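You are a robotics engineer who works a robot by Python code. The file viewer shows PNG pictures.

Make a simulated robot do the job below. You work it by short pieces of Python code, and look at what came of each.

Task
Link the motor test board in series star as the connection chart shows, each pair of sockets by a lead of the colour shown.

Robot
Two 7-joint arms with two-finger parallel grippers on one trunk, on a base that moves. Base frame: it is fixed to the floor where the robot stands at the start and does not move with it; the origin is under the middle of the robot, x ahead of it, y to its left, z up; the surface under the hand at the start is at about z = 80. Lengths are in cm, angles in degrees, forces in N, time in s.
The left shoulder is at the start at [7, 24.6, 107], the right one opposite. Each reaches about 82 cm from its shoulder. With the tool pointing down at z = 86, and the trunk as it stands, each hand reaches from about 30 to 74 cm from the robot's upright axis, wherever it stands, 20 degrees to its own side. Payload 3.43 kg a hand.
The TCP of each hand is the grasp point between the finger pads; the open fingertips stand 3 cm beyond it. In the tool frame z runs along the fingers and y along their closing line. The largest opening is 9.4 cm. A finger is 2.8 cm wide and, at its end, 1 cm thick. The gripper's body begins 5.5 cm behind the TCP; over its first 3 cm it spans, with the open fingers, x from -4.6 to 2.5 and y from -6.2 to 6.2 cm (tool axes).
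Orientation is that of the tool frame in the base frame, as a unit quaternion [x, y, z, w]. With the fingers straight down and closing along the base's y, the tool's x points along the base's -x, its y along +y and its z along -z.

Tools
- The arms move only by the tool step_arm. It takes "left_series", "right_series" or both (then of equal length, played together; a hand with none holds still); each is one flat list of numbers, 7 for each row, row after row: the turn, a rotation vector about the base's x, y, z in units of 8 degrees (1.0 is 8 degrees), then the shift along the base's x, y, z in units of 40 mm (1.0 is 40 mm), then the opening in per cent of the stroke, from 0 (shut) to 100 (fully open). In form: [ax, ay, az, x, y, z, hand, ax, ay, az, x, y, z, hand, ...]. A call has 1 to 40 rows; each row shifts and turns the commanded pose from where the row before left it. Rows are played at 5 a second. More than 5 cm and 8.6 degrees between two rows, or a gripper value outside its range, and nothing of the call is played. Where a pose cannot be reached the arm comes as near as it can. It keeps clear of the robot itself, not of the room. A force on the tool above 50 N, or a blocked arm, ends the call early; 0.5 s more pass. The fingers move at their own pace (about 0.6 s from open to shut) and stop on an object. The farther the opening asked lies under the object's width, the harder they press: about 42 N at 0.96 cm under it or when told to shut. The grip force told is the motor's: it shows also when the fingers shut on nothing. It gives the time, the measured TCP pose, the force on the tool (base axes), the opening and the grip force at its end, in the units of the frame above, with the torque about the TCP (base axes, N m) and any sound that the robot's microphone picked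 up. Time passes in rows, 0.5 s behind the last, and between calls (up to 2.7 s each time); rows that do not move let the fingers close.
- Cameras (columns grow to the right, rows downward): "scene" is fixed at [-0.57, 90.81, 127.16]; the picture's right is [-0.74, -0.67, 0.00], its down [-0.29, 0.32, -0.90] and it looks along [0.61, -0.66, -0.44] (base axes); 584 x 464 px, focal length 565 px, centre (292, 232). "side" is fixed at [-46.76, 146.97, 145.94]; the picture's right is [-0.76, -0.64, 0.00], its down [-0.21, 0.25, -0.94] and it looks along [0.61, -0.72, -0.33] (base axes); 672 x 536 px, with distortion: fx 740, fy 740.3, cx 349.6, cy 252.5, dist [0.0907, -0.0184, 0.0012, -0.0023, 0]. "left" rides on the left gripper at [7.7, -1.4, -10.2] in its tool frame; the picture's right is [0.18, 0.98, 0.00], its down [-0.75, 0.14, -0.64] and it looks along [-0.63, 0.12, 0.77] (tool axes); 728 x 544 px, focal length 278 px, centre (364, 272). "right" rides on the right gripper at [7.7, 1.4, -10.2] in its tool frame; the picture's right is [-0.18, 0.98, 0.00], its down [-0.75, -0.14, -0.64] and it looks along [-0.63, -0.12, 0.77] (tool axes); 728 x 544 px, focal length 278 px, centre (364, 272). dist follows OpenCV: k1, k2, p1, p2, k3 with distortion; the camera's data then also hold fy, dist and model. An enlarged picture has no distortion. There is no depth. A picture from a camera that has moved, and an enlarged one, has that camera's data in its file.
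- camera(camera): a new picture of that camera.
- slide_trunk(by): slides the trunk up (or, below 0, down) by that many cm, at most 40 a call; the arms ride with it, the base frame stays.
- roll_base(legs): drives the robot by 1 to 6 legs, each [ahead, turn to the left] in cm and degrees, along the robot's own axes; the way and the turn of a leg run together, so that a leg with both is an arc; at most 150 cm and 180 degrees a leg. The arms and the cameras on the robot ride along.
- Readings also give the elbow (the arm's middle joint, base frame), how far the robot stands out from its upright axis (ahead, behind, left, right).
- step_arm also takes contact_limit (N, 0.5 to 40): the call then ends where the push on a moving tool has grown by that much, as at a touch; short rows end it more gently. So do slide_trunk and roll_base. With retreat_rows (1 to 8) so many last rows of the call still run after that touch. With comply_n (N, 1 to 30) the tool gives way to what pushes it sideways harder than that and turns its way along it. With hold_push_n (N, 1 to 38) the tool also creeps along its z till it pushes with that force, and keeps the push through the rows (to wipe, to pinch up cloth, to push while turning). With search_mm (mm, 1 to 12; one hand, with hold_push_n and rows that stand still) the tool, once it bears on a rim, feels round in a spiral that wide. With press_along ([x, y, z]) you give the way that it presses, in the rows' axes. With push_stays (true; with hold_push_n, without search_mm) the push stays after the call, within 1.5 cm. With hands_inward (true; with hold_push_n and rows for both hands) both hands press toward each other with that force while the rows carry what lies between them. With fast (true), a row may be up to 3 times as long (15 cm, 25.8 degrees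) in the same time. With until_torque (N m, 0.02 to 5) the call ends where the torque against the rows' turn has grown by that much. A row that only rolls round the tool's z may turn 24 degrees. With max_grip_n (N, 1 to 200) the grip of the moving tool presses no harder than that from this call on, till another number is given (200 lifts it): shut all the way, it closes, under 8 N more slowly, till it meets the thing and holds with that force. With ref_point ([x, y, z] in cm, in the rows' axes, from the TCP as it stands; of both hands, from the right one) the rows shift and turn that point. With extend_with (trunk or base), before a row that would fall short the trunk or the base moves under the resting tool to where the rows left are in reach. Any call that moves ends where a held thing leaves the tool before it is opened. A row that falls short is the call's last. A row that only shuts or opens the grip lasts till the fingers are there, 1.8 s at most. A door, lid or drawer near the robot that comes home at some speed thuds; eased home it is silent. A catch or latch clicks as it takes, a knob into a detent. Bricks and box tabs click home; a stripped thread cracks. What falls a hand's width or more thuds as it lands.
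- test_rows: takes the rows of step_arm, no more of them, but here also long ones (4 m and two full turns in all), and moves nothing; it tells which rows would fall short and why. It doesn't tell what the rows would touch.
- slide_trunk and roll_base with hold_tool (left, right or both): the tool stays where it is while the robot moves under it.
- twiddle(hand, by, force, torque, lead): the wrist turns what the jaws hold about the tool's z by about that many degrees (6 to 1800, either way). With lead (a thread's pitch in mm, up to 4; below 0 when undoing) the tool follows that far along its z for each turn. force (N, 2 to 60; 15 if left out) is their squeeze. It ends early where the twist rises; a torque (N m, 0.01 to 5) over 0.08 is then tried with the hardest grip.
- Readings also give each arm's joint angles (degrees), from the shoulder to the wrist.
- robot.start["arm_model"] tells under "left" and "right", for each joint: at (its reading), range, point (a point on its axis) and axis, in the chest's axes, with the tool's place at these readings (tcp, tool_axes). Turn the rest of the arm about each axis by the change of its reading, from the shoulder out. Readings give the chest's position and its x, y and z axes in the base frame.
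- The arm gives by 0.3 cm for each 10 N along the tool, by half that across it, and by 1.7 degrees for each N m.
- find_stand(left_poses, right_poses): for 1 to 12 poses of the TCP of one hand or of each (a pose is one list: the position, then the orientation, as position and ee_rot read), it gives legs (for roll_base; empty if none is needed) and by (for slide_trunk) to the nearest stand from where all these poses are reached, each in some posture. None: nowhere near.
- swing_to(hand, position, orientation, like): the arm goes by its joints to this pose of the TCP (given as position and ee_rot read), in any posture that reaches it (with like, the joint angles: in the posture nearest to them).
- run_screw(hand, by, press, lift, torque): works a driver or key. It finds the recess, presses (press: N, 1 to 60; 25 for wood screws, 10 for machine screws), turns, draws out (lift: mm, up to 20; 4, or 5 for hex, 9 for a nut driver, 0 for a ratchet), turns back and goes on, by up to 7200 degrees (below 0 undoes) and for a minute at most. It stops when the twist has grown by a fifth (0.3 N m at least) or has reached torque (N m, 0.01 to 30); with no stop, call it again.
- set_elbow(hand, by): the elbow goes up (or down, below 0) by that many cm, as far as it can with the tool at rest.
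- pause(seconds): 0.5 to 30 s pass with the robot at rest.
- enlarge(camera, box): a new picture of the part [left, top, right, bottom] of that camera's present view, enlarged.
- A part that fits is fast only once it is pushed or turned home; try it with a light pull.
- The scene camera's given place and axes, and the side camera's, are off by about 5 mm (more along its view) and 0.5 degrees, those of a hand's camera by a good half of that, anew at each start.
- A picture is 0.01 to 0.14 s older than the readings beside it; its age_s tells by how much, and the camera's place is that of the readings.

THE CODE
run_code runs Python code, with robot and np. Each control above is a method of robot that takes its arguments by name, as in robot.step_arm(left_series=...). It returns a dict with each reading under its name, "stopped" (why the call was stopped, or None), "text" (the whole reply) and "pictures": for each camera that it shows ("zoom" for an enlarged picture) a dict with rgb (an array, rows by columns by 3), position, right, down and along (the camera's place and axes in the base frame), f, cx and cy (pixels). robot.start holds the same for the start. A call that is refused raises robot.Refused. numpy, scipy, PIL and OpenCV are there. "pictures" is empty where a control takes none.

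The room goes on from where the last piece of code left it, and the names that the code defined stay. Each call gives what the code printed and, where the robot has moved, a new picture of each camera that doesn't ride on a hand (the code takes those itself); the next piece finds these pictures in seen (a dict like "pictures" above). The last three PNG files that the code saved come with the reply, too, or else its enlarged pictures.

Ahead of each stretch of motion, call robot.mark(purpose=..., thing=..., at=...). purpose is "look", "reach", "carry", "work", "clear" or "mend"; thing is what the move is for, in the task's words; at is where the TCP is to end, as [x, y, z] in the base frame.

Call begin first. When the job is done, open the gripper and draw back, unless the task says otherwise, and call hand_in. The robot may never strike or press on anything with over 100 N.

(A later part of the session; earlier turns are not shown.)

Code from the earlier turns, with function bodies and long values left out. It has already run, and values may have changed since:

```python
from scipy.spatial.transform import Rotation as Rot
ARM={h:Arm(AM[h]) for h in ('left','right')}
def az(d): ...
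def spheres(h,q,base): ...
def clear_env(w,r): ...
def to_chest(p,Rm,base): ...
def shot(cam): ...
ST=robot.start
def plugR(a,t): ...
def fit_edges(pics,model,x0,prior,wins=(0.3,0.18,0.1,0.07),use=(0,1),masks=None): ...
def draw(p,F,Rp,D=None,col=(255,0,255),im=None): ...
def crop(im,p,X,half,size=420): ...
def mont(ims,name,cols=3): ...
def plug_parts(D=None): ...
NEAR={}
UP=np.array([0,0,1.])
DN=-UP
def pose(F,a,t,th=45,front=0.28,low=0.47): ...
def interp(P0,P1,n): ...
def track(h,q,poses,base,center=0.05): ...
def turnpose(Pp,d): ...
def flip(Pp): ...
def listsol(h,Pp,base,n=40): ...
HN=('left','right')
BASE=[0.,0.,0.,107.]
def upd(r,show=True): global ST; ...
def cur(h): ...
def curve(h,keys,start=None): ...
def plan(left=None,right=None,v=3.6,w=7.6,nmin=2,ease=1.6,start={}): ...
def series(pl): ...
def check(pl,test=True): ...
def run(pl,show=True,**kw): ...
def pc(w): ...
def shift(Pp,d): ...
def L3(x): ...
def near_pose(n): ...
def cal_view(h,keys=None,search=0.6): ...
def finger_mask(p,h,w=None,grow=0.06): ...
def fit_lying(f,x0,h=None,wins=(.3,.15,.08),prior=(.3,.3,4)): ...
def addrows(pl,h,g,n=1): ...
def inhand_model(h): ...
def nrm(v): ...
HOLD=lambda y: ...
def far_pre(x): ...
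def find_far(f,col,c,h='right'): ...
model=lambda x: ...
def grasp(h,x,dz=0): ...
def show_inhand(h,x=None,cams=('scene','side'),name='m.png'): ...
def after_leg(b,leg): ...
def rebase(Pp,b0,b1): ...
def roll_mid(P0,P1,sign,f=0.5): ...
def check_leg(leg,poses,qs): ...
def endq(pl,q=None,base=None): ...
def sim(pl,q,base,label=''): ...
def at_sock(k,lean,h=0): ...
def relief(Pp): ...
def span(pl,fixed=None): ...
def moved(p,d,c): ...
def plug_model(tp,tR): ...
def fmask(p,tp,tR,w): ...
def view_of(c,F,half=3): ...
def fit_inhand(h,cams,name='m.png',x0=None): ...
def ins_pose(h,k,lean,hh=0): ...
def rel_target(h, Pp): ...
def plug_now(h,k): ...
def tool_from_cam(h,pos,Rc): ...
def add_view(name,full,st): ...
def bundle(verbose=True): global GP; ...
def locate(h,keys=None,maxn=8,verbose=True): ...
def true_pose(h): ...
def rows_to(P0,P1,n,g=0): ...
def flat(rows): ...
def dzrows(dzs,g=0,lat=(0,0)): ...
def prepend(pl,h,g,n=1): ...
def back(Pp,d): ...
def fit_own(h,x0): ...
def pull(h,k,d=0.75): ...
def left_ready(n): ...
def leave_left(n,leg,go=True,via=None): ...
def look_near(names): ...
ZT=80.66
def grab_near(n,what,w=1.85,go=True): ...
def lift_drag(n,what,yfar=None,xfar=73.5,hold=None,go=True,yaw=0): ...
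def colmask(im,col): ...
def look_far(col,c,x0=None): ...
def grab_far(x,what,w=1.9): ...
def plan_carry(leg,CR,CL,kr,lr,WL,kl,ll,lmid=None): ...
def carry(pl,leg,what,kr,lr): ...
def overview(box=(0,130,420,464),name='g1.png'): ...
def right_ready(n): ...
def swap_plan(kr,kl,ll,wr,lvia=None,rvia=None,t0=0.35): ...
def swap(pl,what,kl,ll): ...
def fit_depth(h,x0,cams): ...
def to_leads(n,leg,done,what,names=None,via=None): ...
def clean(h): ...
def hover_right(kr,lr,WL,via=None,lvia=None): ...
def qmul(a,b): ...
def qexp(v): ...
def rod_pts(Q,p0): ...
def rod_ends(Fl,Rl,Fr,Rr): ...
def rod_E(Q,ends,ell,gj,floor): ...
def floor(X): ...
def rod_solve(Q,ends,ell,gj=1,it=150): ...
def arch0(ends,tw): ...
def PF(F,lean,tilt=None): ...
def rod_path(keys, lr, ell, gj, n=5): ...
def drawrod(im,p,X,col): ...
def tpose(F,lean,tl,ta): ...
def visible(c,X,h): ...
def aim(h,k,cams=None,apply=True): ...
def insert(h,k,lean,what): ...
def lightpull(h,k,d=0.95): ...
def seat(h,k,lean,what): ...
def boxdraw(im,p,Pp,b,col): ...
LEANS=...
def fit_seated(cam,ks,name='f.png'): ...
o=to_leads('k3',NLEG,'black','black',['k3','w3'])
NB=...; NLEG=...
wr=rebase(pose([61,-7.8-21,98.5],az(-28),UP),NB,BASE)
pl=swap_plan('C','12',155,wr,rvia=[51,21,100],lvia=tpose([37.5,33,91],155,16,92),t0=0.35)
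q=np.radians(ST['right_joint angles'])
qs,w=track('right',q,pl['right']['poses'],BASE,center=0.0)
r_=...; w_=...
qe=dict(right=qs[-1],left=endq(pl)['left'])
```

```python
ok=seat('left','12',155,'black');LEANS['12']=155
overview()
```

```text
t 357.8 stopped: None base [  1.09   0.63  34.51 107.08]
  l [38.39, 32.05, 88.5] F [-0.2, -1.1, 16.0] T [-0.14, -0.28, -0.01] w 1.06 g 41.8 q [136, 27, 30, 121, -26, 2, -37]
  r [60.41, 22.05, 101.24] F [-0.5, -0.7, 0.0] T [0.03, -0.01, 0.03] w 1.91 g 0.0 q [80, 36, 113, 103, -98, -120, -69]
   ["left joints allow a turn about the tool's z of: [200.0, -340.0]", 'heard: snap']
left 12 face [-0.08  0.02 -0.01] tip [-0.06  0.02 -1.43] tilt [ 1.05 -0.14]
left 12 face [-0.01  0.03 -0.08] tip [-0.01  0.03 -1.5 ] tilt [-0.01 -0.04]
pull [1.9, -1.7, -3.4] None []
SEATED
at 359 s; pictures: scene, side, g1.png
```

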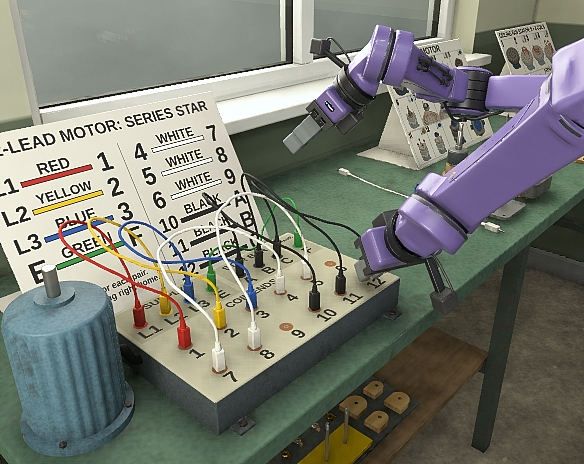

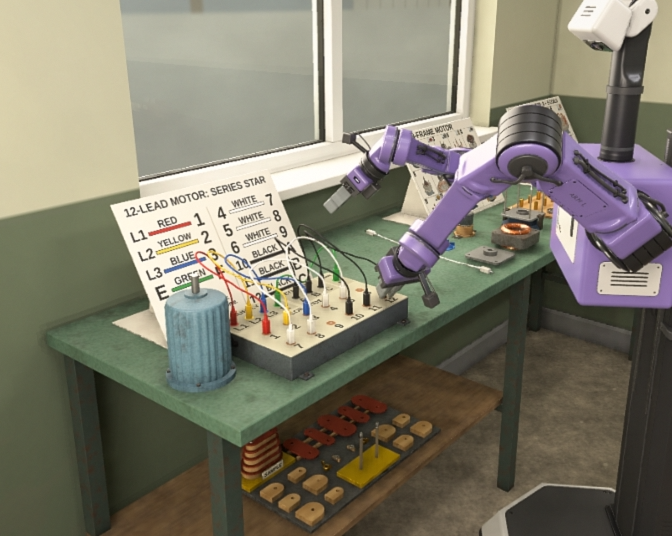

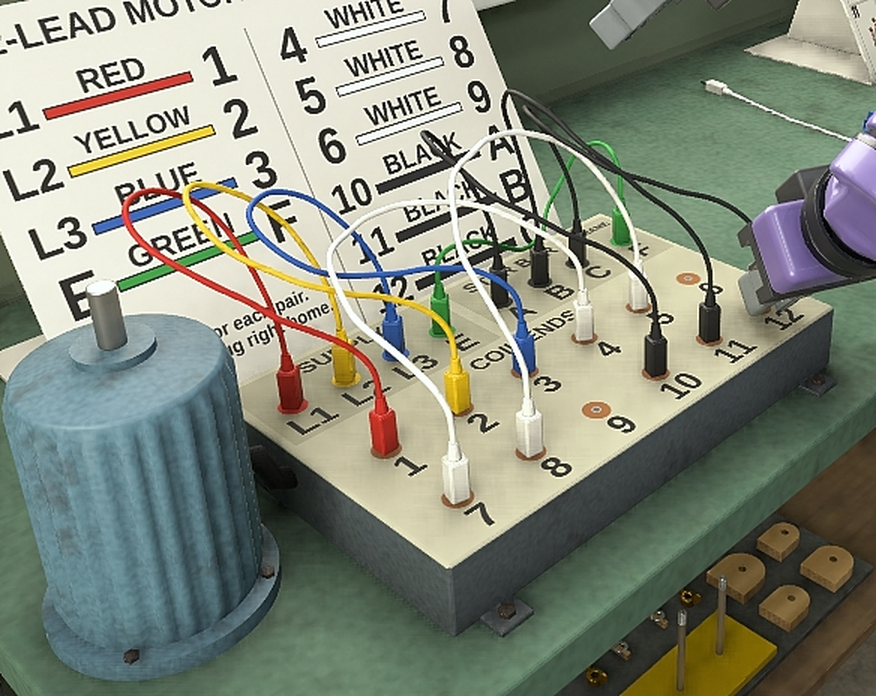

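```python
track.__defaults__=(0.0,)
NEAR['w3']=o['w3']
def simlast(q,NLEG,LEG,CR,CL,WL,lr,ll,hold=None):
    NB=after_leg(BASE,NLEG)
    wl=rebase(left_ready('w3'),NB,BASE);c=cur('left')
    q=sim(plan(left=[(0.35,back(c,7)),(1,wl)]),q,BASE,'leave')
    check_leg(NLEG,None,q)
    LR=left_ready('w3');G=near_pose('w3');R0=rebase(cur('right'),BASE,NB)
    q=sim(plan(left=[(0.72,shift(G,[0,0.15,4.5])),(1,G)],start=dict(left=LR)),q,NB,'near')
    PR=shift(far_pre([73.3,-12.5,-8]),[-1.5,0,0]);HL=hold or HOLD(NEAR['w3'][1])
    q=sim(plan(left=[(0.2,shift(G,[-.3,0,2.5])),(0.8,HL)],right=[(0.3,R0),(1,PR)],start=dict(left=G,right=R0)),q,NB,'drag')
    GF=pose([73.3,-12.5,ZT],az(-8),UP)
    q=sim(plan(right=[(1,GF)],start=dict(right=PR)),q,NB,'far')
    B1=after_leg(NB,LEG);cr,cl=rebase(CR,B1,NB),rebase(CL,B1,NB);print('targets',cr[0],cl[0],B1)
    pl=plan(right=[(0.14,shift(GF,[-1,0,3.5])),(0.57,(0.5*(GF[0]+cr[0])+[0,-1,3],roll_mid(GF,cr,1))),(1,cr)],left=[(0.14,shift(HL,[0.5,0.5,1.5])),(1,cl)],w=8.3,start=dict(left=HL,right=GF))
    q=sim(pl,q,NB,'carry')
    print('leg env',[round(min(clear_env(*spheres(h,q[h],after_leg(NB,[LEG[0]*u,LEG[1]*u]))[1:]) for h in HN),1) for u in np.linspace(0,1,7)])
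    H=at_sock('6',lr,2.4);e=at_sock('6',lr)
    q=sim(plan(left=[(1,WL)],right=[(1,H)],start=dict(left=CL,right=CR)),q,B1,'hover')
    q=sim(plan(right=[(1,e)],start=dict(right=H)),q,B1,'ins')
    q=sim(plan(right=[(0.4,back(e,7)),(1,shift(back(e,7),[0,-8,4]))],left=[(0.3,WL),(1,at_sock('9',ll))],start=dict(right=e,left=WL)),q,B1,'left')
q0={h:np.radians(ST[h+'_joint angles']) for h in HN}
simlast(q0,[0,-46],[0,46],pose([47,23,96],DN,az(252)),tpose([30,35,97],165,18,35),tpose([33.5,42,93],175,20,30),255,178)
```

```text
leave l n 16 ikerr 0.000 self 6.3 env 6.8 q [163.   2.  27. 110.  24. -82.  61.] elb [  2.  31. 134.]
leave arm-arm 12.3 at row 15
env along leg [9.4 6.1 4.  3.6 3.6 3.7 4.8 5.5 4.3]
near l n 8 ikerr 0.000 self 3.6 env 5.4 q [ 117.  -13.   28.   73.   35. -100.   63.] elb [ 37.  11. 117.]
near arm-arm 5.0 at row 4
drag l n 13 ikerr 0.000 self 3.7 env 6.4 q [162.   1.  38. 128.  14. -32.  32.] elb [ 24.  20. 134.]
drag r n 13 ikerr 0.000 self 9.3 env 1.1 q [  73.   15.  104.   83. -121.  -90.  -88.] elb [ 29. -35.  99.]
drag arm-arm 5.8 at row 4
far r n 4 ikerr 0.000 self 7.6 env -1.2 q [  71.    7.  101.   63. -128.  -74.  -98.] elb [ 30. -31.  98.]
far arm-arm 8.4 at row 0
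targets [ 46.72 -17.89  99.39] [ 45.74   5.92 100.75] [np.float64(1.24), np.float64(0.67), 34.51324437282407, 107.18]
carry l n 22 ikerr 0.000 self 6.1 env 15.6 q [168.  46.  21. 129. -18. -43.  -4.] elb [ 24.  42. 127.]
carry r n 22 ikerr 0.000 self 7.8 env -0.7 q [ 53.  45. 139. 130. -91. -99.  59.] elb [ 18. -47.  96.]
carry arm-arm 10.0 at row 4
leg env [np.float64(6.0), np.float64(5.7), np.float64(1.8), np.float64(-3.2), np.float64(-4.8), np.float64(-4.8), np.float64(-0.9)]
hover l n 5 ikerr 0.000 self 13.5 env 16.6 q [158.  38.  20. 117. -20. -39.  -2.] elb [ -7.  45. 128.]
hover r n 5 ikerr 0.000 self 12.2 env -0.6 q [  47.   32.  131.  116. -110.  -88.   48.] elb [ 45. -15.  91.]
hover arm-arm 16.1 at row 4
ins r n 3 ikerr 0.000 self 12.3 env 3.4 q [  44.   33.  130.  116. -114.  -85.   46.] elb [ 45. -16.  90.]
ins arm-arm 16.0 at row 0
left l n 7 ikerr 0.000 self 12.2 env 6.7 q [140.  31.  16. 113. -40.   1. -14.] elb [  0.  47. 125.]
left r n 7 ikerr 0.000 self 12.5 env -5.0 q [ 45.  59. 144. 139. -89. -87.  51.] elb [ 45. -28.  97.]
left arm-arm 16.5 at row 0
at 359 s; pictures: none, as the robot has not moved
```

```python
def raised(h,q,dz):
    p,Rm=cur(h);z0=spheres(h,q,BASE)[1][2][2];qq=q.copy()
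    for i in range(400):
        d=np.zeros(7);d[0]=0.01;d[2]=-0.01
        qq,e=ARM[h].ik(*to_chest(p,Rm,BASE),qq+d,it=25,center=0.0)
        if spheres(h,qq,BASE)[1][2][2]-z0>=dz: break
    print('raised',np.degrees(qq).round(),spheres(h,qq,BASE)[1][2].round());return qq
for dz in (15,20):
    q1=dict(q0);q1['right']=raised('right',q0['right'],dz)
    simlast(q1,[0,-46],[0,46],pose([47,23,96],DN,az(252)),tpose([30,35,97],165,18,35),tpose([33.5,42,93],175,20,30),255,178)
```

```text
raised [121.  35.  65. 103. -87. -87. -67.] [ 47. -15. 119.]
leave l n 16 ikerr 0.000 self 6.3 env 6.8 q [163.   2.  27. 110.  24. -82.  61.] elb [  2.  31. 134.]
leave arm-arm 12.2 at row 15
env along leg [10.4 12.9 15.3 14.7 14.7 15.4 10.4  5.6  4.3]
near l n 8 ikerr 0.000 self 3.6 env 5.4 q [ 117.  -13.   28.   73.   35. -100.   63.] elb [ 37.  11. 117.]
near arm-arm 4.9 at row 4
drag l n 13 ikerr 0.000 self 3.7 env 6.4 q [162.   1.  38. 128.  14. -32.  32.] elb [ 24.  20. 134.]
drag r n 13 ikerr 0.000 self 8.9 env 2.0 q [ 102.   12.   66.   83. -104.  -68.  -77.] elb [ 30. -34. 112.]
drag arm-arm 5.8 at row 4
far r n 4 ikerr 0.000 self 7.4 env 5.4 q [  93.    4.   65.   63. -107.  -58.  -87.] elb [ 32. -30. 107.]
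far arm-arm 8.5 at row 0
targets [ 46.72 -17.89  99.39] [ 45.74   5.92 100.75] [np.float64(1.24), np.float64(0.67), 34.51324437282407, 107.18]
carry l n 22 ikerr 0.000 self 6.1 env 15.6 q [168.  46.  21. 129. -18. -43.  -4.] elb [ 24.  42. 127.]
carry r n 22 ikerr 0.000 self 7.5 env 4.9 q [113.  58.  77. 130. -89. -60.  60.] elb [ 15. -51. 113.]
carry arm-arm 10.0 at row 4
leg env [np.float64(6.0), np.float64(7.2), np.float64(10.9), np.float64(13.4), np.float64(12.9), np.float64(12.8), np.float64(12.9)]
hover l n 5 ikerr 0.000 self 13.5 env 16.6 q [158.  38.  20. 117. -20. -39.  -2.] elb [ -7.  45. 128.]
hover r n 5 ikerr 0.000 self 14.1 env 8.6 q [ 101.   42.   74.  116. -106.  -50.   62.] elb [ 50. -17. 111.]
hover arm-arm 16.1 at row 4
ins r n 3 ikerr 0.000 self 14.0 env 6.3 q [  98.   42.   73.  116. -111.  -49.   64.] elb [ 50. -17. 110.]
ins arm-arm 16.0 at row 0
left l n 7 ikerr 0.000 self 12.2 env 6.7 q [140.  31.  16. 113. -40.   1. -14.] elb [  0.  47. 125.]
left r n 7 ikerr 0.000 self 14.3 env 7.3 q [112.  71.  75. 139. -90. -58.  51.] elb [ 45. -31. 111.]
left arm-arm 16.5 at row 0
raised [134.  29.  50. 103. -82. -74. -68.] [ 44. -14. 124.]
leave l n 16 ikerr 0.000 self 6.3 env 6.8 q [163.   2.  27. 110.  24. -82.  61.] elb [  2.  31. 134.]
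leave arm-arm 12.2 at row 15
env along leg [10.4 12.9 15.3 14.7 14.7 15.4 10.4  5.6  4.3]
near l n 8 ikerr 0.000 self 3.6 env 5.4 q [ 117.  -13.   28.   73.   35. -100.   63.] elb [ 37.  11. 117.]
near arm-arm 4.9 at row 4
drag l n 13 ikerr 0.000 self 3.7 env 6.4 q [162.   1.  38. 128.  14. -32.  32.] elb [ 24.  20. 134.]
drag r n 13 ikerr 0.000 self 7.7 env 2.0 q [112.   7.  54.  83. -99. -58. -75.] elb [ 30. -31. 116.]
drag arm-arm 5.8 at row 4
far r n 4 ikerr 0.000 self 6.6 env 5.4 q [ 100.    0.   53.   63. -100.  -50.  -85.] elb [ 32. -28. 110.]
far arm-arm 8.5 at row 0
targets [ 46.72 -17.89  99.39] [ 45.74   5.92 100.75] [np.float64(1.24), np.float64(0.67), 34.51324437282407, 107.18]
carry l n 22 ikerr 0.000 self 6.1 env 15.6 q [168.  46.  21. 129. -18. -43.  -4.] elb [ 24.  42. 127.]
carry r n 22 ikerr 0.000 self 6.7 env 4.9 q [135.  53.  55. 130. -89. -46.  59.] elb [ 14. -49. 120.]
carry arm-arm 10.0 at row 4
leg env [np.float64(6.0), np.float64(7.2), np.float64(10.9), np.float64(15.6), np.float64(18.0), np.float64(16.3), np.float64(15.7)]
hover l n 5 ikerr 0.000 self 13.5 env 16.6 q [158.  38.  20. 117. -20. -39.  -2.] elb [ -7.  45. 128.]
hover r n 5 ikerr 0.000 self 13.0 env 8.6 q [ 118.   36.   56.  116. -108.  -37.   69.] elb [ 48. -15. 117.]
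hover arm-arm 16.1 at row 4
ins r n 3 ikerr 0.000 self 13.0 env 6.3 q [ 114.   36.   56.  116. -114.  -37.   72.] elb [ 49. -15. 116.]
ins arm-arm 16.0 at row 0
left l n 7 ikerr 0.000 self 12.2 env 6.7 q [140.  31.  16. 113. -40.   1. -14.] elb [  0.  47. 125.]
left r n 7 ikerr 0.000 self 13.2 env 7.3 q [139.  65.  48. 139. -90. -46.  51.] elb [ 44. -30. 117.]
left arm-arm 16.5 at row 0
at 359 s; pictures: none, as the robot has not moved
```

```python
NLEG=[0,-47]
pl=leave_left('w3',NLEG)
robot.mark(purpose='clear',thing='black lead',at=L3(pl['left']['poses'][-1][0]));r=run(pl,show=False);assert r['stopped'] is None,r['text']
robot.mark(purpose='reach',thing='white lead',at=L3(near_pose('w3')[0]))
r=upd(robot.set_elbow(hand='right',by=15));print(ST['right_elbow']);assert ST['right_elbow'][2]>113
r=upd(robot.roll_base(legs=[NLEG]));assert r['stopped'] is None
o=look_near(['w3']);overview();NEAR['w3']=o['w3']
```

```text
to [27.53 29.7  99.89] [np.float64(1.24), np.float64(0.67), -12.486755627175931, 107.18]
left n 18 ikerr 0.000 self 6.5 env 6.0 tip z 83.4 q [164.   3.  26. 111.  24. -81.  61.]
arm-arm 13.0 at row 17
every row is in reach
env along leg [9.4 6.  4.  3.6 3.6 3.7 5.  5.1 4.3]
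t 365.4 stopped: None base [  1.2    0.71  34.51 106.91]
  l [27.6, 29.77, 100.17] F [-0.4, 0.4, 0.5] T [0.0, -0.01, 0.0] w 1.92 g 0.0 q [165, 0, 25, 110, 27, -82, 59]
  r [60.64, 22.14, 101.17] F [-0.7, 0.7, -1.4] T [0.0, 0.01, 0.04] w 1.91 g 0.0 q [121, 36, 66, 103, -87, -88, -67]
[47.6, -15.11, 118.72]
t 368.0 stopped: None base [  1.2    0.75 -12.15 106.91]
  l [40.42, 1.43, 100.2] F [-0.1, -0.6, 0.3] T [-0.01, -0.01, -0.03] w 1.92 g 0.0 q [165, 0, 25, 110, 27, -83, 60]
  r [57.61, -27.85, 101.17] F [-0.7, 0.3, 0.9] T [0.02, 0.0, 0.01] w 1.91 g 0.1 q [121, 36, 66, 103, -87, -88, -67]
left ['6'] corr [ 0.05  0.04  0.01  0.01 -0.04  0.02] res 0.3
w3 [ 36.93  -7.73 171.99] [ 0.    0.03 -0.01] ok 0.95
at 368 s; pictures: scene, side, m.png, f.png, g1.png
```

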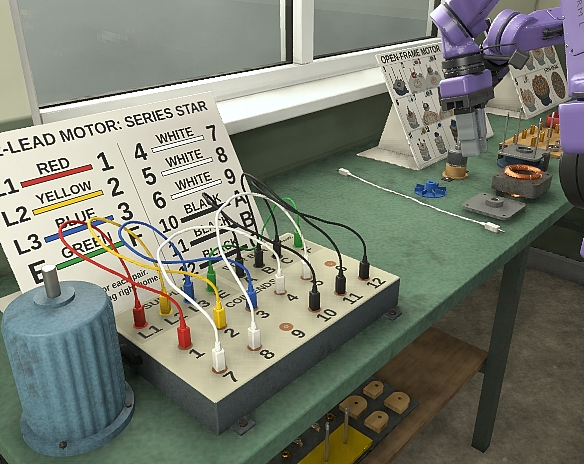

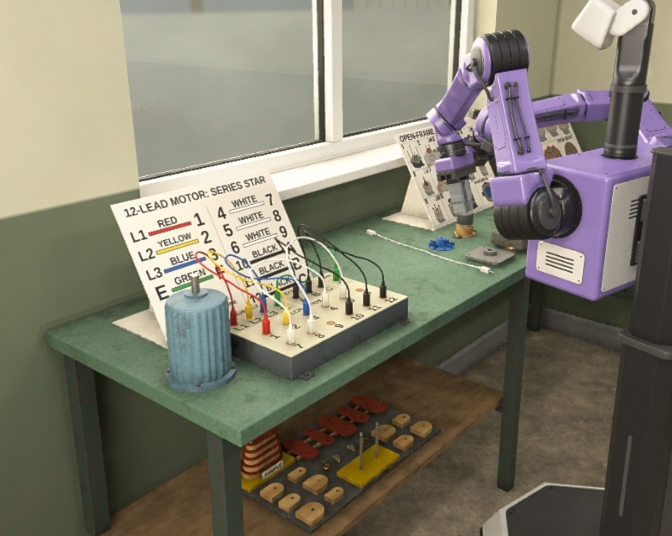

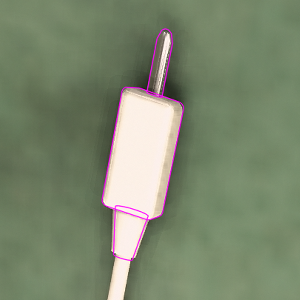

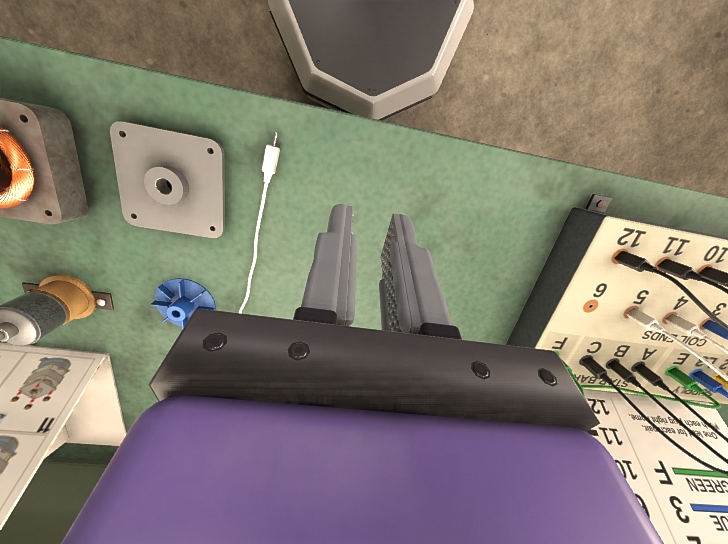

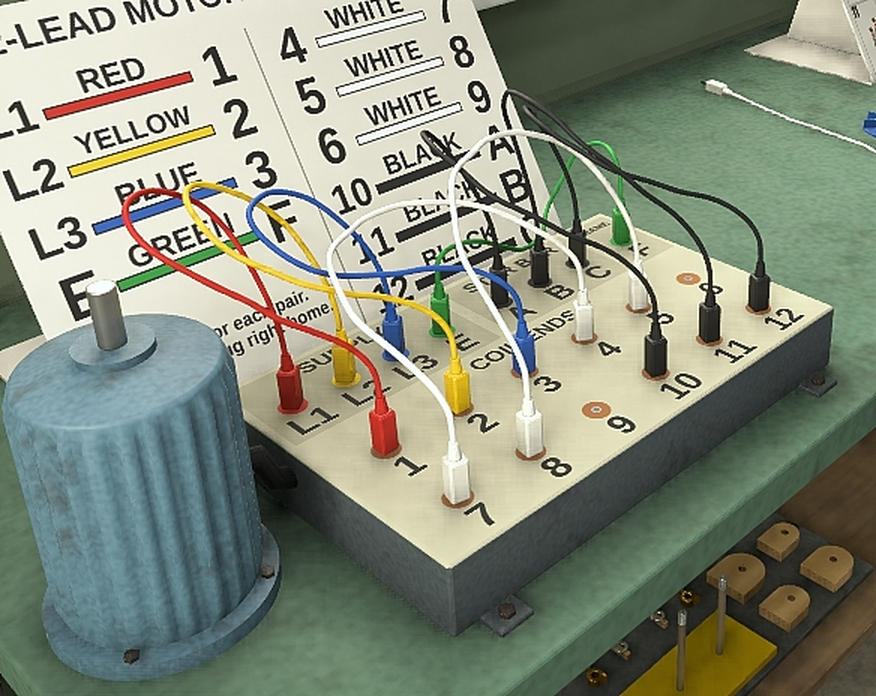

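```python
r=grab_near('w3','white',2.1)
assert 0.95<ST['left_width']<1.2
```

```text
left n 13 ikerr 0.000 self 3.5 env 5.4 tip z 80.2 q [ 118.  -13.   26.   74.   37. -100.   62.]
arm-arm 5.5 at row 5
every row is in reach
t 371.3 stopped: None base [  1.16   0.62 -12.1  106.87]
  l [40.15, -8.12, 83.26] F [-0.3, 0.5, 0.5] T [-0.01, 0.05, 0.0] w 1.09 g 41.8 q [117, -11, 29, 74, 34, -100, 64]
  r [57.62, -27.84, 101.17] F [-0.6, -0.8, 0.1] T [0.08, -0.03, 0.01] w 1.91 g 0.0 q [121, 36, 66, 103, -87, -88, -67]
   ["left joints allow a turn about the tool's z of: [320.0, -60.0]"]
left no sockets seen
left own [ 0.5   0.06  4.23 45.    1.07] ok 0.86 s -0.05 t -0.00
off [-0.06  0.    0.01]
at 371 s; pictures: scene, side, m.png
```

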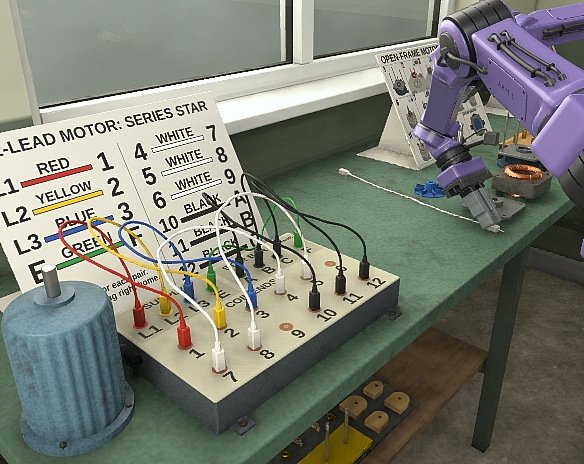

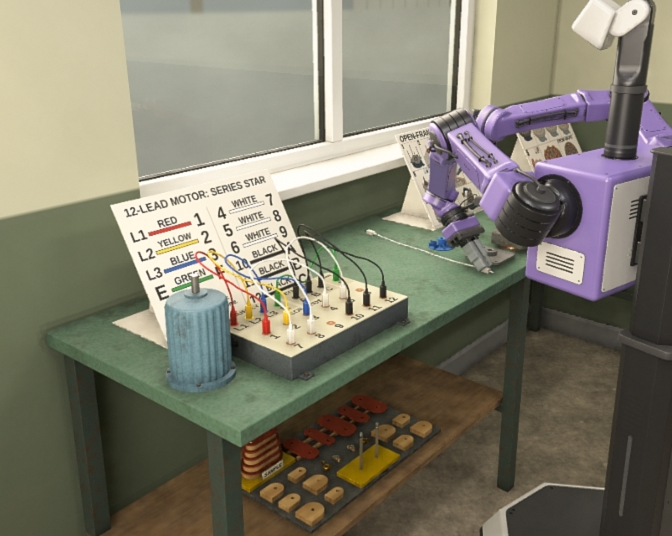

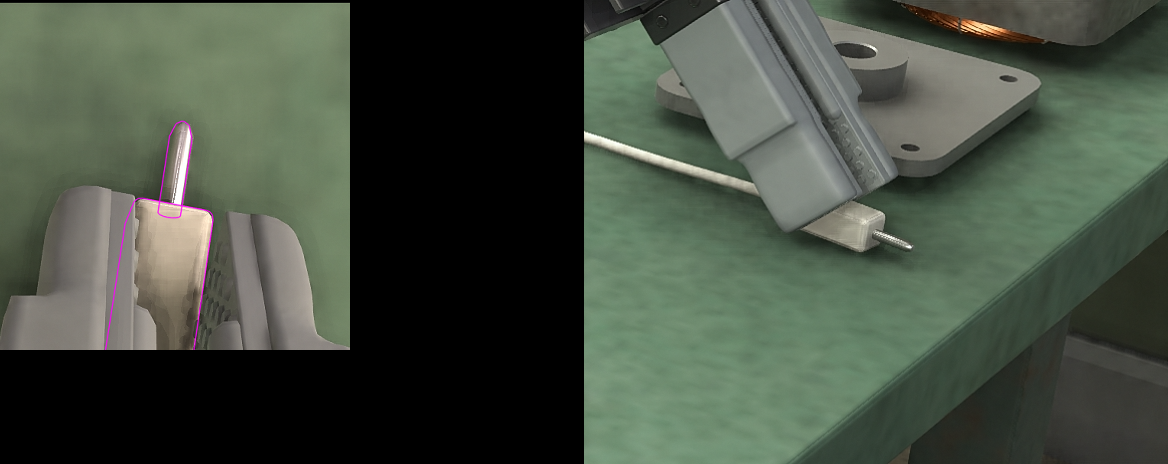

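```python
c=cur('left');xfar,yfar,yaw=73.2,-12.7,-8
PR=shift(far_pre([xfar,yfar,yaw]),[-1.5,0.2,0]);r0=cur('right')
mid=(np.array([61.5,-17,98.]),(Rot.from_matrix(r0[1])*Rot.from_rotvec(0.55*(Rot.from_matrix(r0[1]).inv()*Rot.from_matrix(PR[1])).as_rotvec())).as_matrix())
pl=plan(left=[(0.2,shift(c,[-0.3,0,2.5]),0),(0.8,HOLD(NEAR['w3'][1]),0)],right=[(0.3,r0),(0.68,mid),(1,PR,pc(1.9))],v=3.0,w=6.5);check(pl)
qs,_=track('right',np.radians(ST['right_joint angles']),pl['right']['poses'],BASE)
envs=[clear_env(*spheres('right',q_,BASE)[1:]) for q_ in qs];print(np.round(envs,1))
if min(envs)>3.0:
    robot.mark(purpose='reach',thing='white lead, far plug',at=L3(pose([xfar,yfar,ZT],az(yaw),UP)[0]))
    r=run(pl);xf=look_far('w',[xfar-1,yfar]);print(xf)
```

```text
left n 14 ikerr 0.000 self 4.0 env 6.2 tip z 81.0 q [162.   3.  37. 128.  11. -32.  34.]
right n 14 ikerr 0.000 self 8.7 env 3.5 tip z 85.7 q [ 102.   12.   67.   83. -104.  -68.  -78.]
arm-arm 4.1 at row 6
every row is in reach
[4.2 4.2 4.1 3.8 3.5 3.7 4.5 5.8 7.2 8.8 8.7 8.7 9.1 9.3]
t 375.4 stopped: None base [  1.31   0.74 -12.1  107.07]
  l [34.97, -6.13, 92.15] F [0.5, -0.4, 0.1] T [0.01, 0.01, 0.01] w 1.09 g 42.8 q [162, 2, 38, 128, 10, -32, 34]
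  r [64.16, -11.46, 88.77] F [-0.3, 0.9, -0.1] T [-0.02, 0.02, -0.01] w 1.91 g 0.0 q [102, 12, 67, 83, -104, -68, -77]
   ["left joints allow a turn about the tool's z of: [280.0, -160.0]", "right joints allow a turn about the tool's z of: [290.0, -90.0]"]
far [ 73.71 -12.83 -10.31] [ 73.53 -12.84  -9.69] ok 0.92
[ 73.53 -12.84  -9.69]
at 375 s; pictures: scene, side, m.png
```

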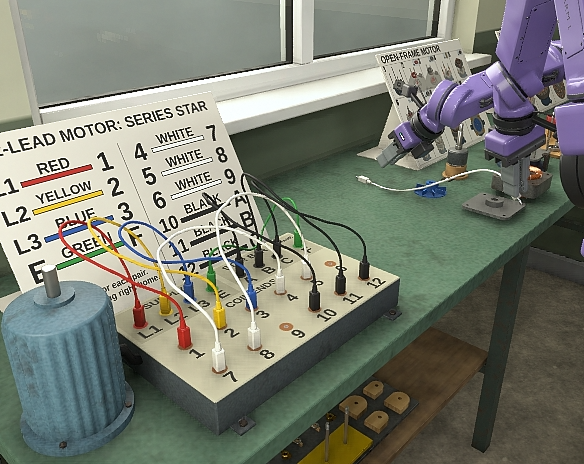

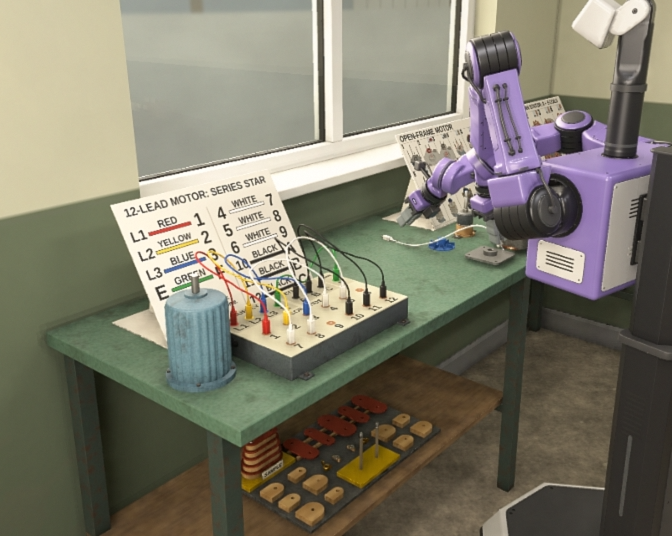

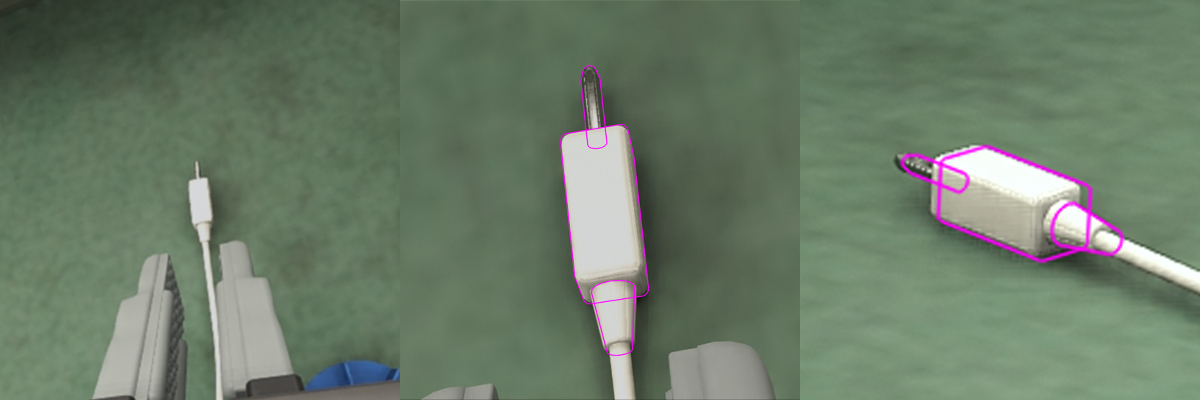

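```python
r=grab_far(xf+[0.0,0,0],'white',2.1)
assert 0.95<ST['right_width']<1.2
LEG=[0,47];CR=pose([47,24,96.5],DN,az(252));CL=tpose([29.5,36,97],168,18,35);WL=tpose([33.5,42,93],175,20,30)
B1=after_leg(BASE,LEG);cr,cl=rebase(CR,B1,BASE),rebase(CL,B1,BASE);c=cur('right');print(cr[0],cl[0])
pl=plan(right=[(0.14,shift(c,[-1,0.3,4.5])),(0.55,(np.array([58,-12.5,98.]),roll_mid(c,cr,1))),(1,cr)],left=[(0.14,shift(cur('left'),[0.5,0.8,2.5])),(1,cl)],w=8.3)
check(pl);span(pl);q=endq(pl);check_leg(LEG,None,q);H=at_sock('6',255,2.4);e=at_sock('6',255)
q=sim(plan(left=[(1,WL)],right=[(1,H)],start=dict(left=CL,right=CR)),q,B1,'hover')
q=sim(plan(right=[(1,e)],start=dict(right=H)),q,B1,'ins')
q=sim(plan(right=[(0.4,back(e,7)),(1,shift(back(e,7),[3,-4,4]))],left=[(0.3,WL),(1,at_sock('9',178))],start=dict(right=e,left=WL)),q,B1,'left')
```

```text
right n 9 ikerr 0.000 self 7.1 env 5.4 tip z 80.2 q [  93.    3.   66.   61. -107.  -59.  -87.]
arm-arm 7.9 at row 0
every row is in reach
t 377.7 stopped: None base [  1.13   0.72 -12.1  106.83]
  l [34.97, -6.14, 92.16] F [0.7, -0.2, -0.1] T [0.02, 0.01, 0.01] w 1.09 g 42.0 q [162, 3, 38, 128, 11, -32, 35]
  r [70.28, -12.37, 83.19] F [0.5, -0.4, -0.8] T [-0.01, -0.01, 0.0] w 1.06 g 42.4 q [93, 2, 65, 60, -106, -58, -88]
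   ["right joints allow a turn about the tool's z of: [290.0, -80.0]"]
right own [ 0.51  0.01  4.24 45.    0.48] ok 0.70 s -0.03 t -0.00
off [ 0.11 -0.04 -0.1 ]
[ 47.05 -18.07  99.89] [ 46.03   6.06 100.78]
left n 22 ikerr 0.000 self 6.5 env 15.9 tip z 87.7 q [167.  49.  24. 129. -25. -46.   6.]
right n 22 ikerr 0.000 self 7.1 env 6.1 tip z 81.2 q [116.  57.  75. 128. -88. -59.  60.]
arm-arm 9.2 at row 6
every row is in reach
span [35. 29. 25. 21. 18. 16. 17. 21.] max 34.6
env along leg [ 6.4  7.   9.4 12.6 14.2 13.8 13.6 13.1 13.2]
hover l n 5 ikerr 0.000 self 14.1 env 16.6 q [155.  42.  24. 117. -26. -43.   5.] elb [ -8.  47. 126.]
hover r n 5 ikerr 0.000 self 14.1 env 8.6 q [ 103.   43.   72.  117. -106.  -49.   63.] elb [ 50. -17. 111.]
hover arm-arm 16.1 at row 4
ins r n 3 ikerr 0.000 self 14.1 env 6.3 q [ 100.   42.   71.  116. -111.  -48.   64.] elb [ 50. -16. 110.]
ins arm-arm 16.0 at row 0
left l n 7 ikerr 0.000 self 12.0 env 6.7 q [140.  30.  17. 112. -50.   1.  -3.] elb [  0.  47. 125.]
left r n 7 ikerr 0.000 self 14.3 env 7.2 q [114.  62.  73. 128. -88. -54.  48.] elb [ 47. -27. 112.]
left arm-arm 16.6 at row 0
at 378 s; pictures: scene, side, m.png
```

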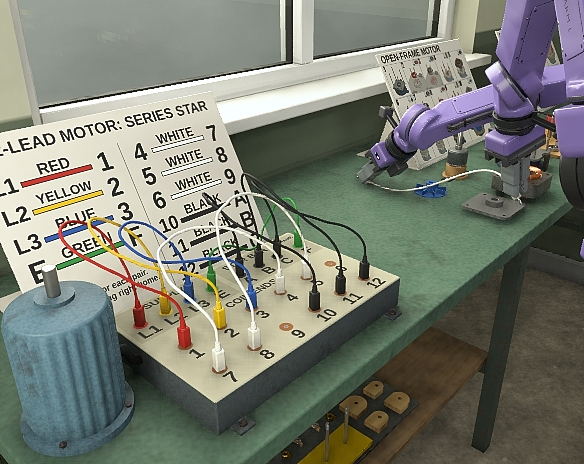

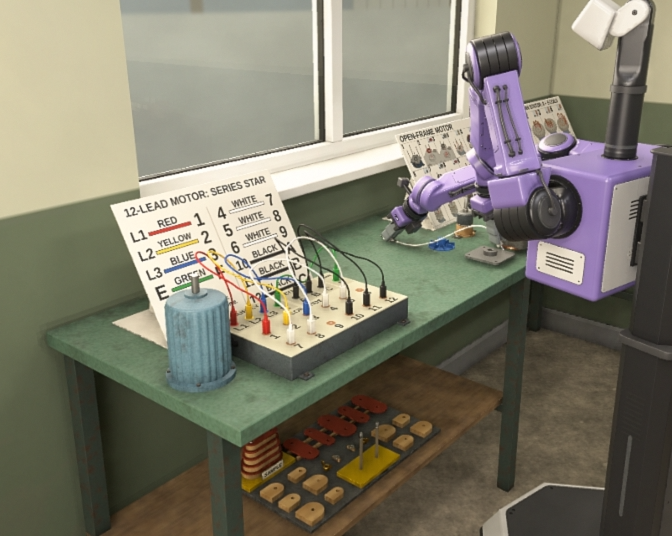

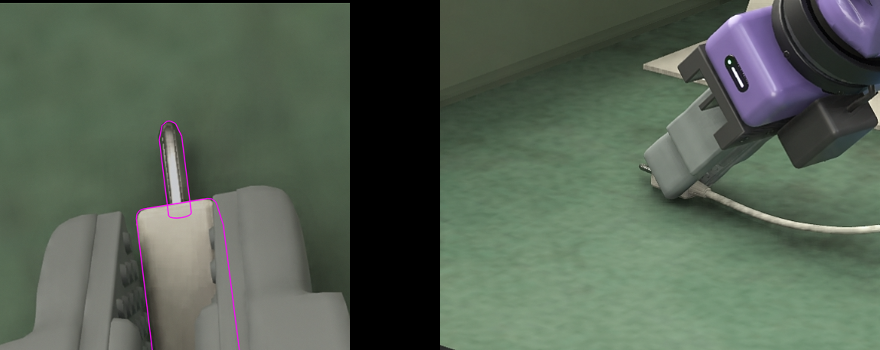

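```python
l0=cur('left');Rl=(Rot.from_matrix(l0[1])*Rot.from_rotvec(0.55*(Rot.from_matrix(l0[1]).inv()*Rot.from_matrix(cl[1])).as_rotvec())).as_matrix()
pl=plan(right=[(0.14,shift(c,[-1,0.2,4.5])),(0.55,(np.array([58.5,-14.5,98.]),roll_mid(c,cr,1))),(1,cr)],left=[(0.14,shift(l0,[0.3,1.2,2.5])),(0.55,(np.array([40,3.0,98.]),Rl)),(1,cl)],w=8.3)
check(pl);span(pl);check_leg(LEG,None,endq(pl))
sp=[np.linalg.norm(relief(a)-relief(b)) for a,b in zip(pl['left']['poses'],pl['right']['poses'])];print(np.round(sp))
if min(sp)>18.5:
    carry(pl,LEG,'white','6',255)
    overview()
```

```text
left n 22 ikerr 0.000 self 6.5 env 15.9 tip z 87.7 q [165.  53.  27. 129. -29. -48.  10.]
right n 22 ikerr 0.000 self 7.1 env 6.0 tip z 81.2 q [116.  56.  75. 128. -88. -59.  60.]
arm-arm 11.0 at row 0
every row is in reach
span [35. 30. 26. 23. 21. 20. 20. 21.] max 34.7
env along leg [ 6.4  7.   9.4 12.6 14.3 13.8 13.6 13.2 13.2]
[35. 33. 31. 30. 28. 27. 26. 25. 24. 23. 23. 22. 21. 20. 20. 20. 20. 20. 20. 20. 21. 21.]
t 385.4 stopped: None base [  1.18   0.56  34.98 107.01]
  l [27.72, 37.15, 100.85] F [-1.5, -0.3, 0.1] T [0.0, 0.04, 0.03] w 1.09 g 42.1 q [159, 58, 33, 129, -36, -52, 18]
  r [46.08, 21.51, 99.92] F [-0.1, -0.3, 0.3] T [-0.01, -0.02, 0.02] w 1.06 g 41.7 q [116, 57, 75, 129, -89, -59, 60]
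at 385 s; pictures: scene, side, g1.png
```

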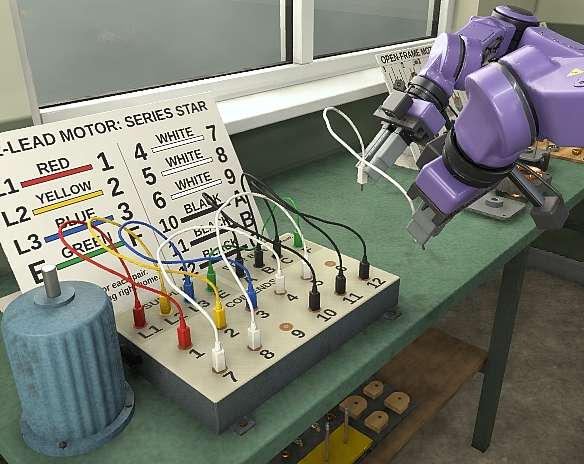

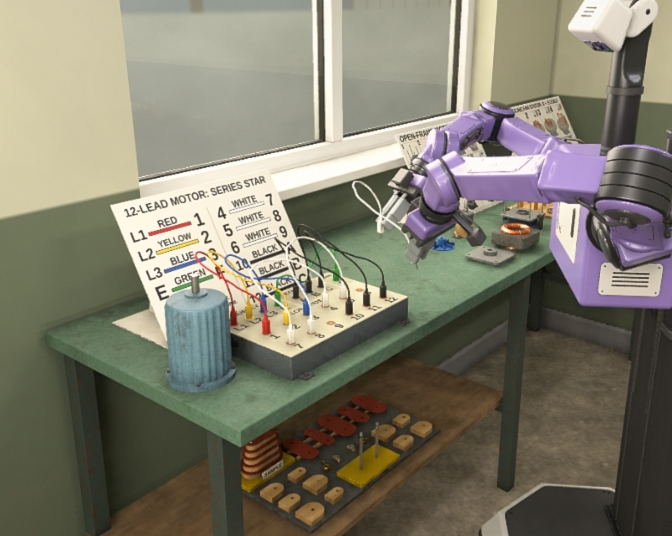

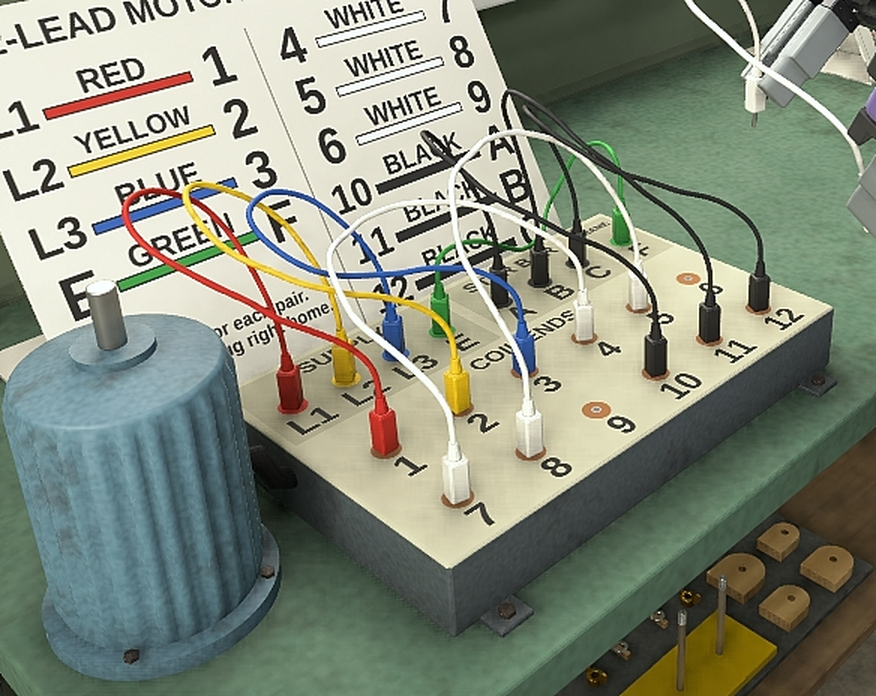

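```python
a=shot('right');b=shot('left')
mont([a['rgb'],b['rgb']],'m.png')
```

```text
at 385 s; pictures: m.png
```

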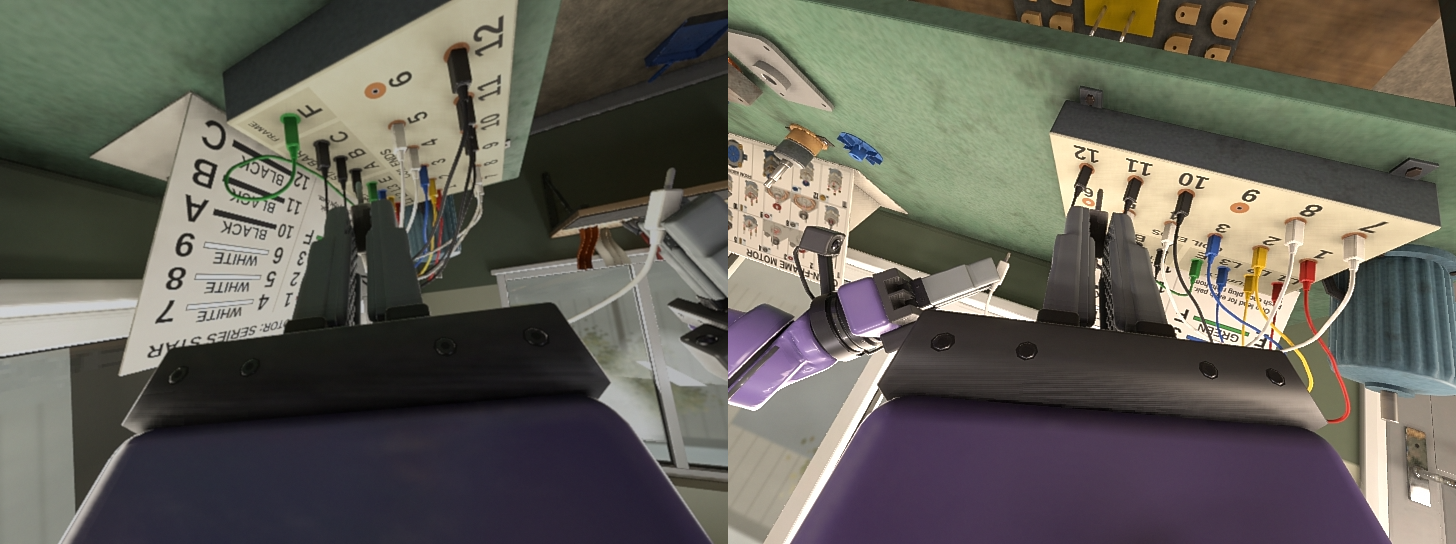

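```python
hover_right('6',255,WL)
aim('right','6')
overview()
print(ST['right_elbow'])
```

```text
right ['6'] corr [ 0.01 -0.01  0.02  0.07 -0.04 -0.03] res 0.1
right own [ 0.51 -0.02  4.24 45.   -0.6 ] ok 0.60 s -0.04 t 0.00
left n 6 ikerr 0.000 self 15.3 env 16.6 tip z 91.5 q [148.  50.  33. 117. -38. -49.  16.]
right n 6 ikerr 0.000 self 14.1 env 8.6 tip z 85.8 q [ 103.   43.   72.  116. -106.  -49.   63.]
arm-arm 16.0 at row 4
every row is in reach
span [20. 18.] max 20.4
t 387.8 stopped: None base [  1.16   0.6   34.94 107.02]
  l [31.92, 42.83, 96.84] F [0.0, 0.3, -0.5] T [0.0, 0.0, 0.02] w 1.09 g 42.6 q [147, 51, 35, 117, -40, -50, 17]
  r [46.6, 28.38, 90.96] F [0.4, -0.2, -0.5] T [-0.01, 0.01, 0.0] w 1.06 g 42.0 q [103, 43, 72, 116, -106, -49, 63]
   ["left joints allow a turn about the tool's z of: [210.0, -230.0]", "right joints allow a turn about the tool's z of: [110.0, -310.0]"]
right ['6'] corr [ 0.01  0.    0.09  0.01  0.06 -0.  ] res 0.1
right own [ 0.5  -0.01  4.24 45.   -0.59] ok 0.92 s -0.04 t 0.00
left ['9', '6'] corr [-0.01  0.07  0.07 -0.04 -0.07 -0.03] res 0.3
   left dt 0.04 ds -0.02 ok 0.93
   scene dt 0.05 ds -0.00 ok 0.80
   side dt 0.05 ds -0.03 ok 0.85
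right own [ 0.52 -0.    4.2  45.   -0.64] ok 0.92 s -0.05 t 0.04
right 6 face [-0.07  0.07  2.54] tip [-0.06  0.07  1.12] tilt [0.24 0.04]
[50.11, -16.86, 111.1]
at 388 s; pictures: scene, side, m.png, g1.png
```

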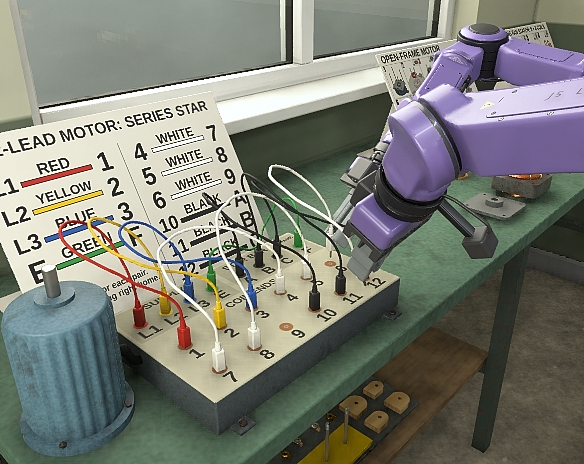

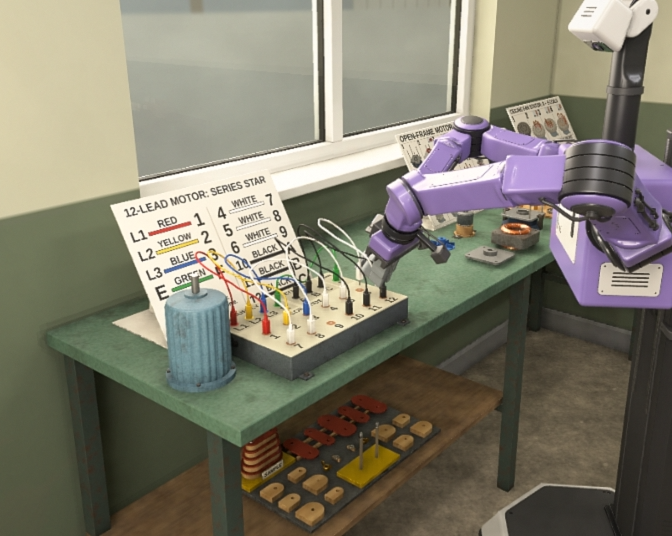

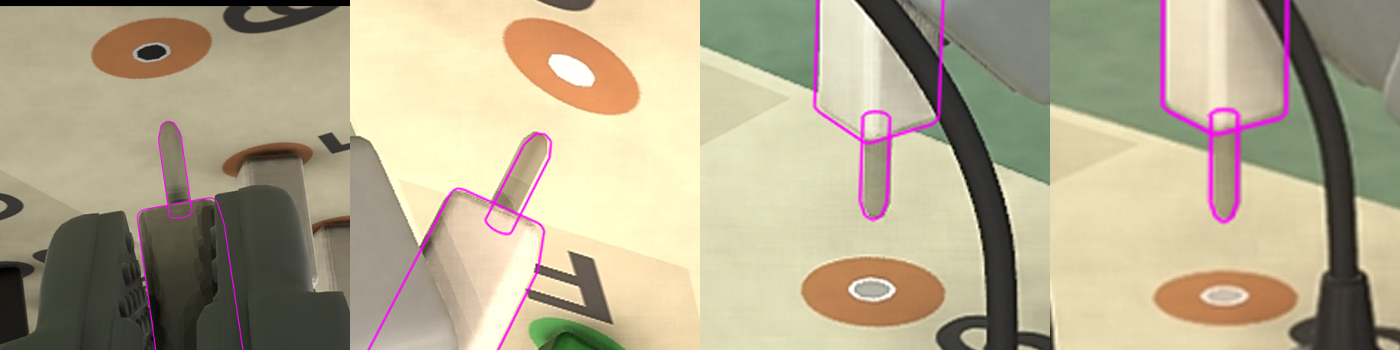

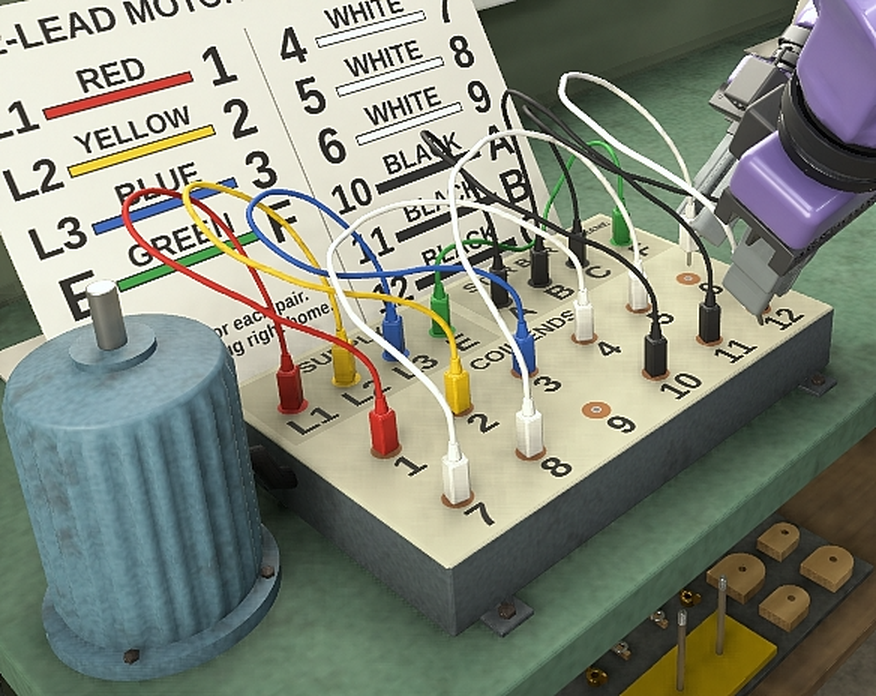

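```python
ok=seat('right','6',255,'white');LEANS['6']=255
overview()
a=shot('right');b=shot('left')
mont([a['rgb'],b['rgb']],'m.png')
```

```text
t 390.7 stopped: None base [  1.07   0.69  34.94 107.03]
  l [31.84, 42.84, 96.89] F [-0.7, -1.0, 0.6] T [-0.01, 0.05, 0.0] w 1.09 g 42.4 q [147, 51, 35, 117, -40, -50, 17]
  r [46.66, 28.48, 88.4] F [0.9, 2.0, 16.0] T [0.43, -0.15, 0.0] w 1.06 g 41.8 q [100, 43, 70, 116, -113, -46, 65]
   ["right joints allow a turn about the tool's z of: [110.0, -300.0]", 'heard: snap']
right 6 face [0.06 0.11 0.04] tip [ 0.07  0.13 -1.38] tilt [0.39 0.86]
right 6 face [0.05 0.07 0.03] tip [ 0.05  0.07 -1.39] tilt [-0.14  0.01]
pull [0.1, 4.0, -1.4] None []
SEATED
at 392 s; pictures: scene, side, g1.png, m.png
```

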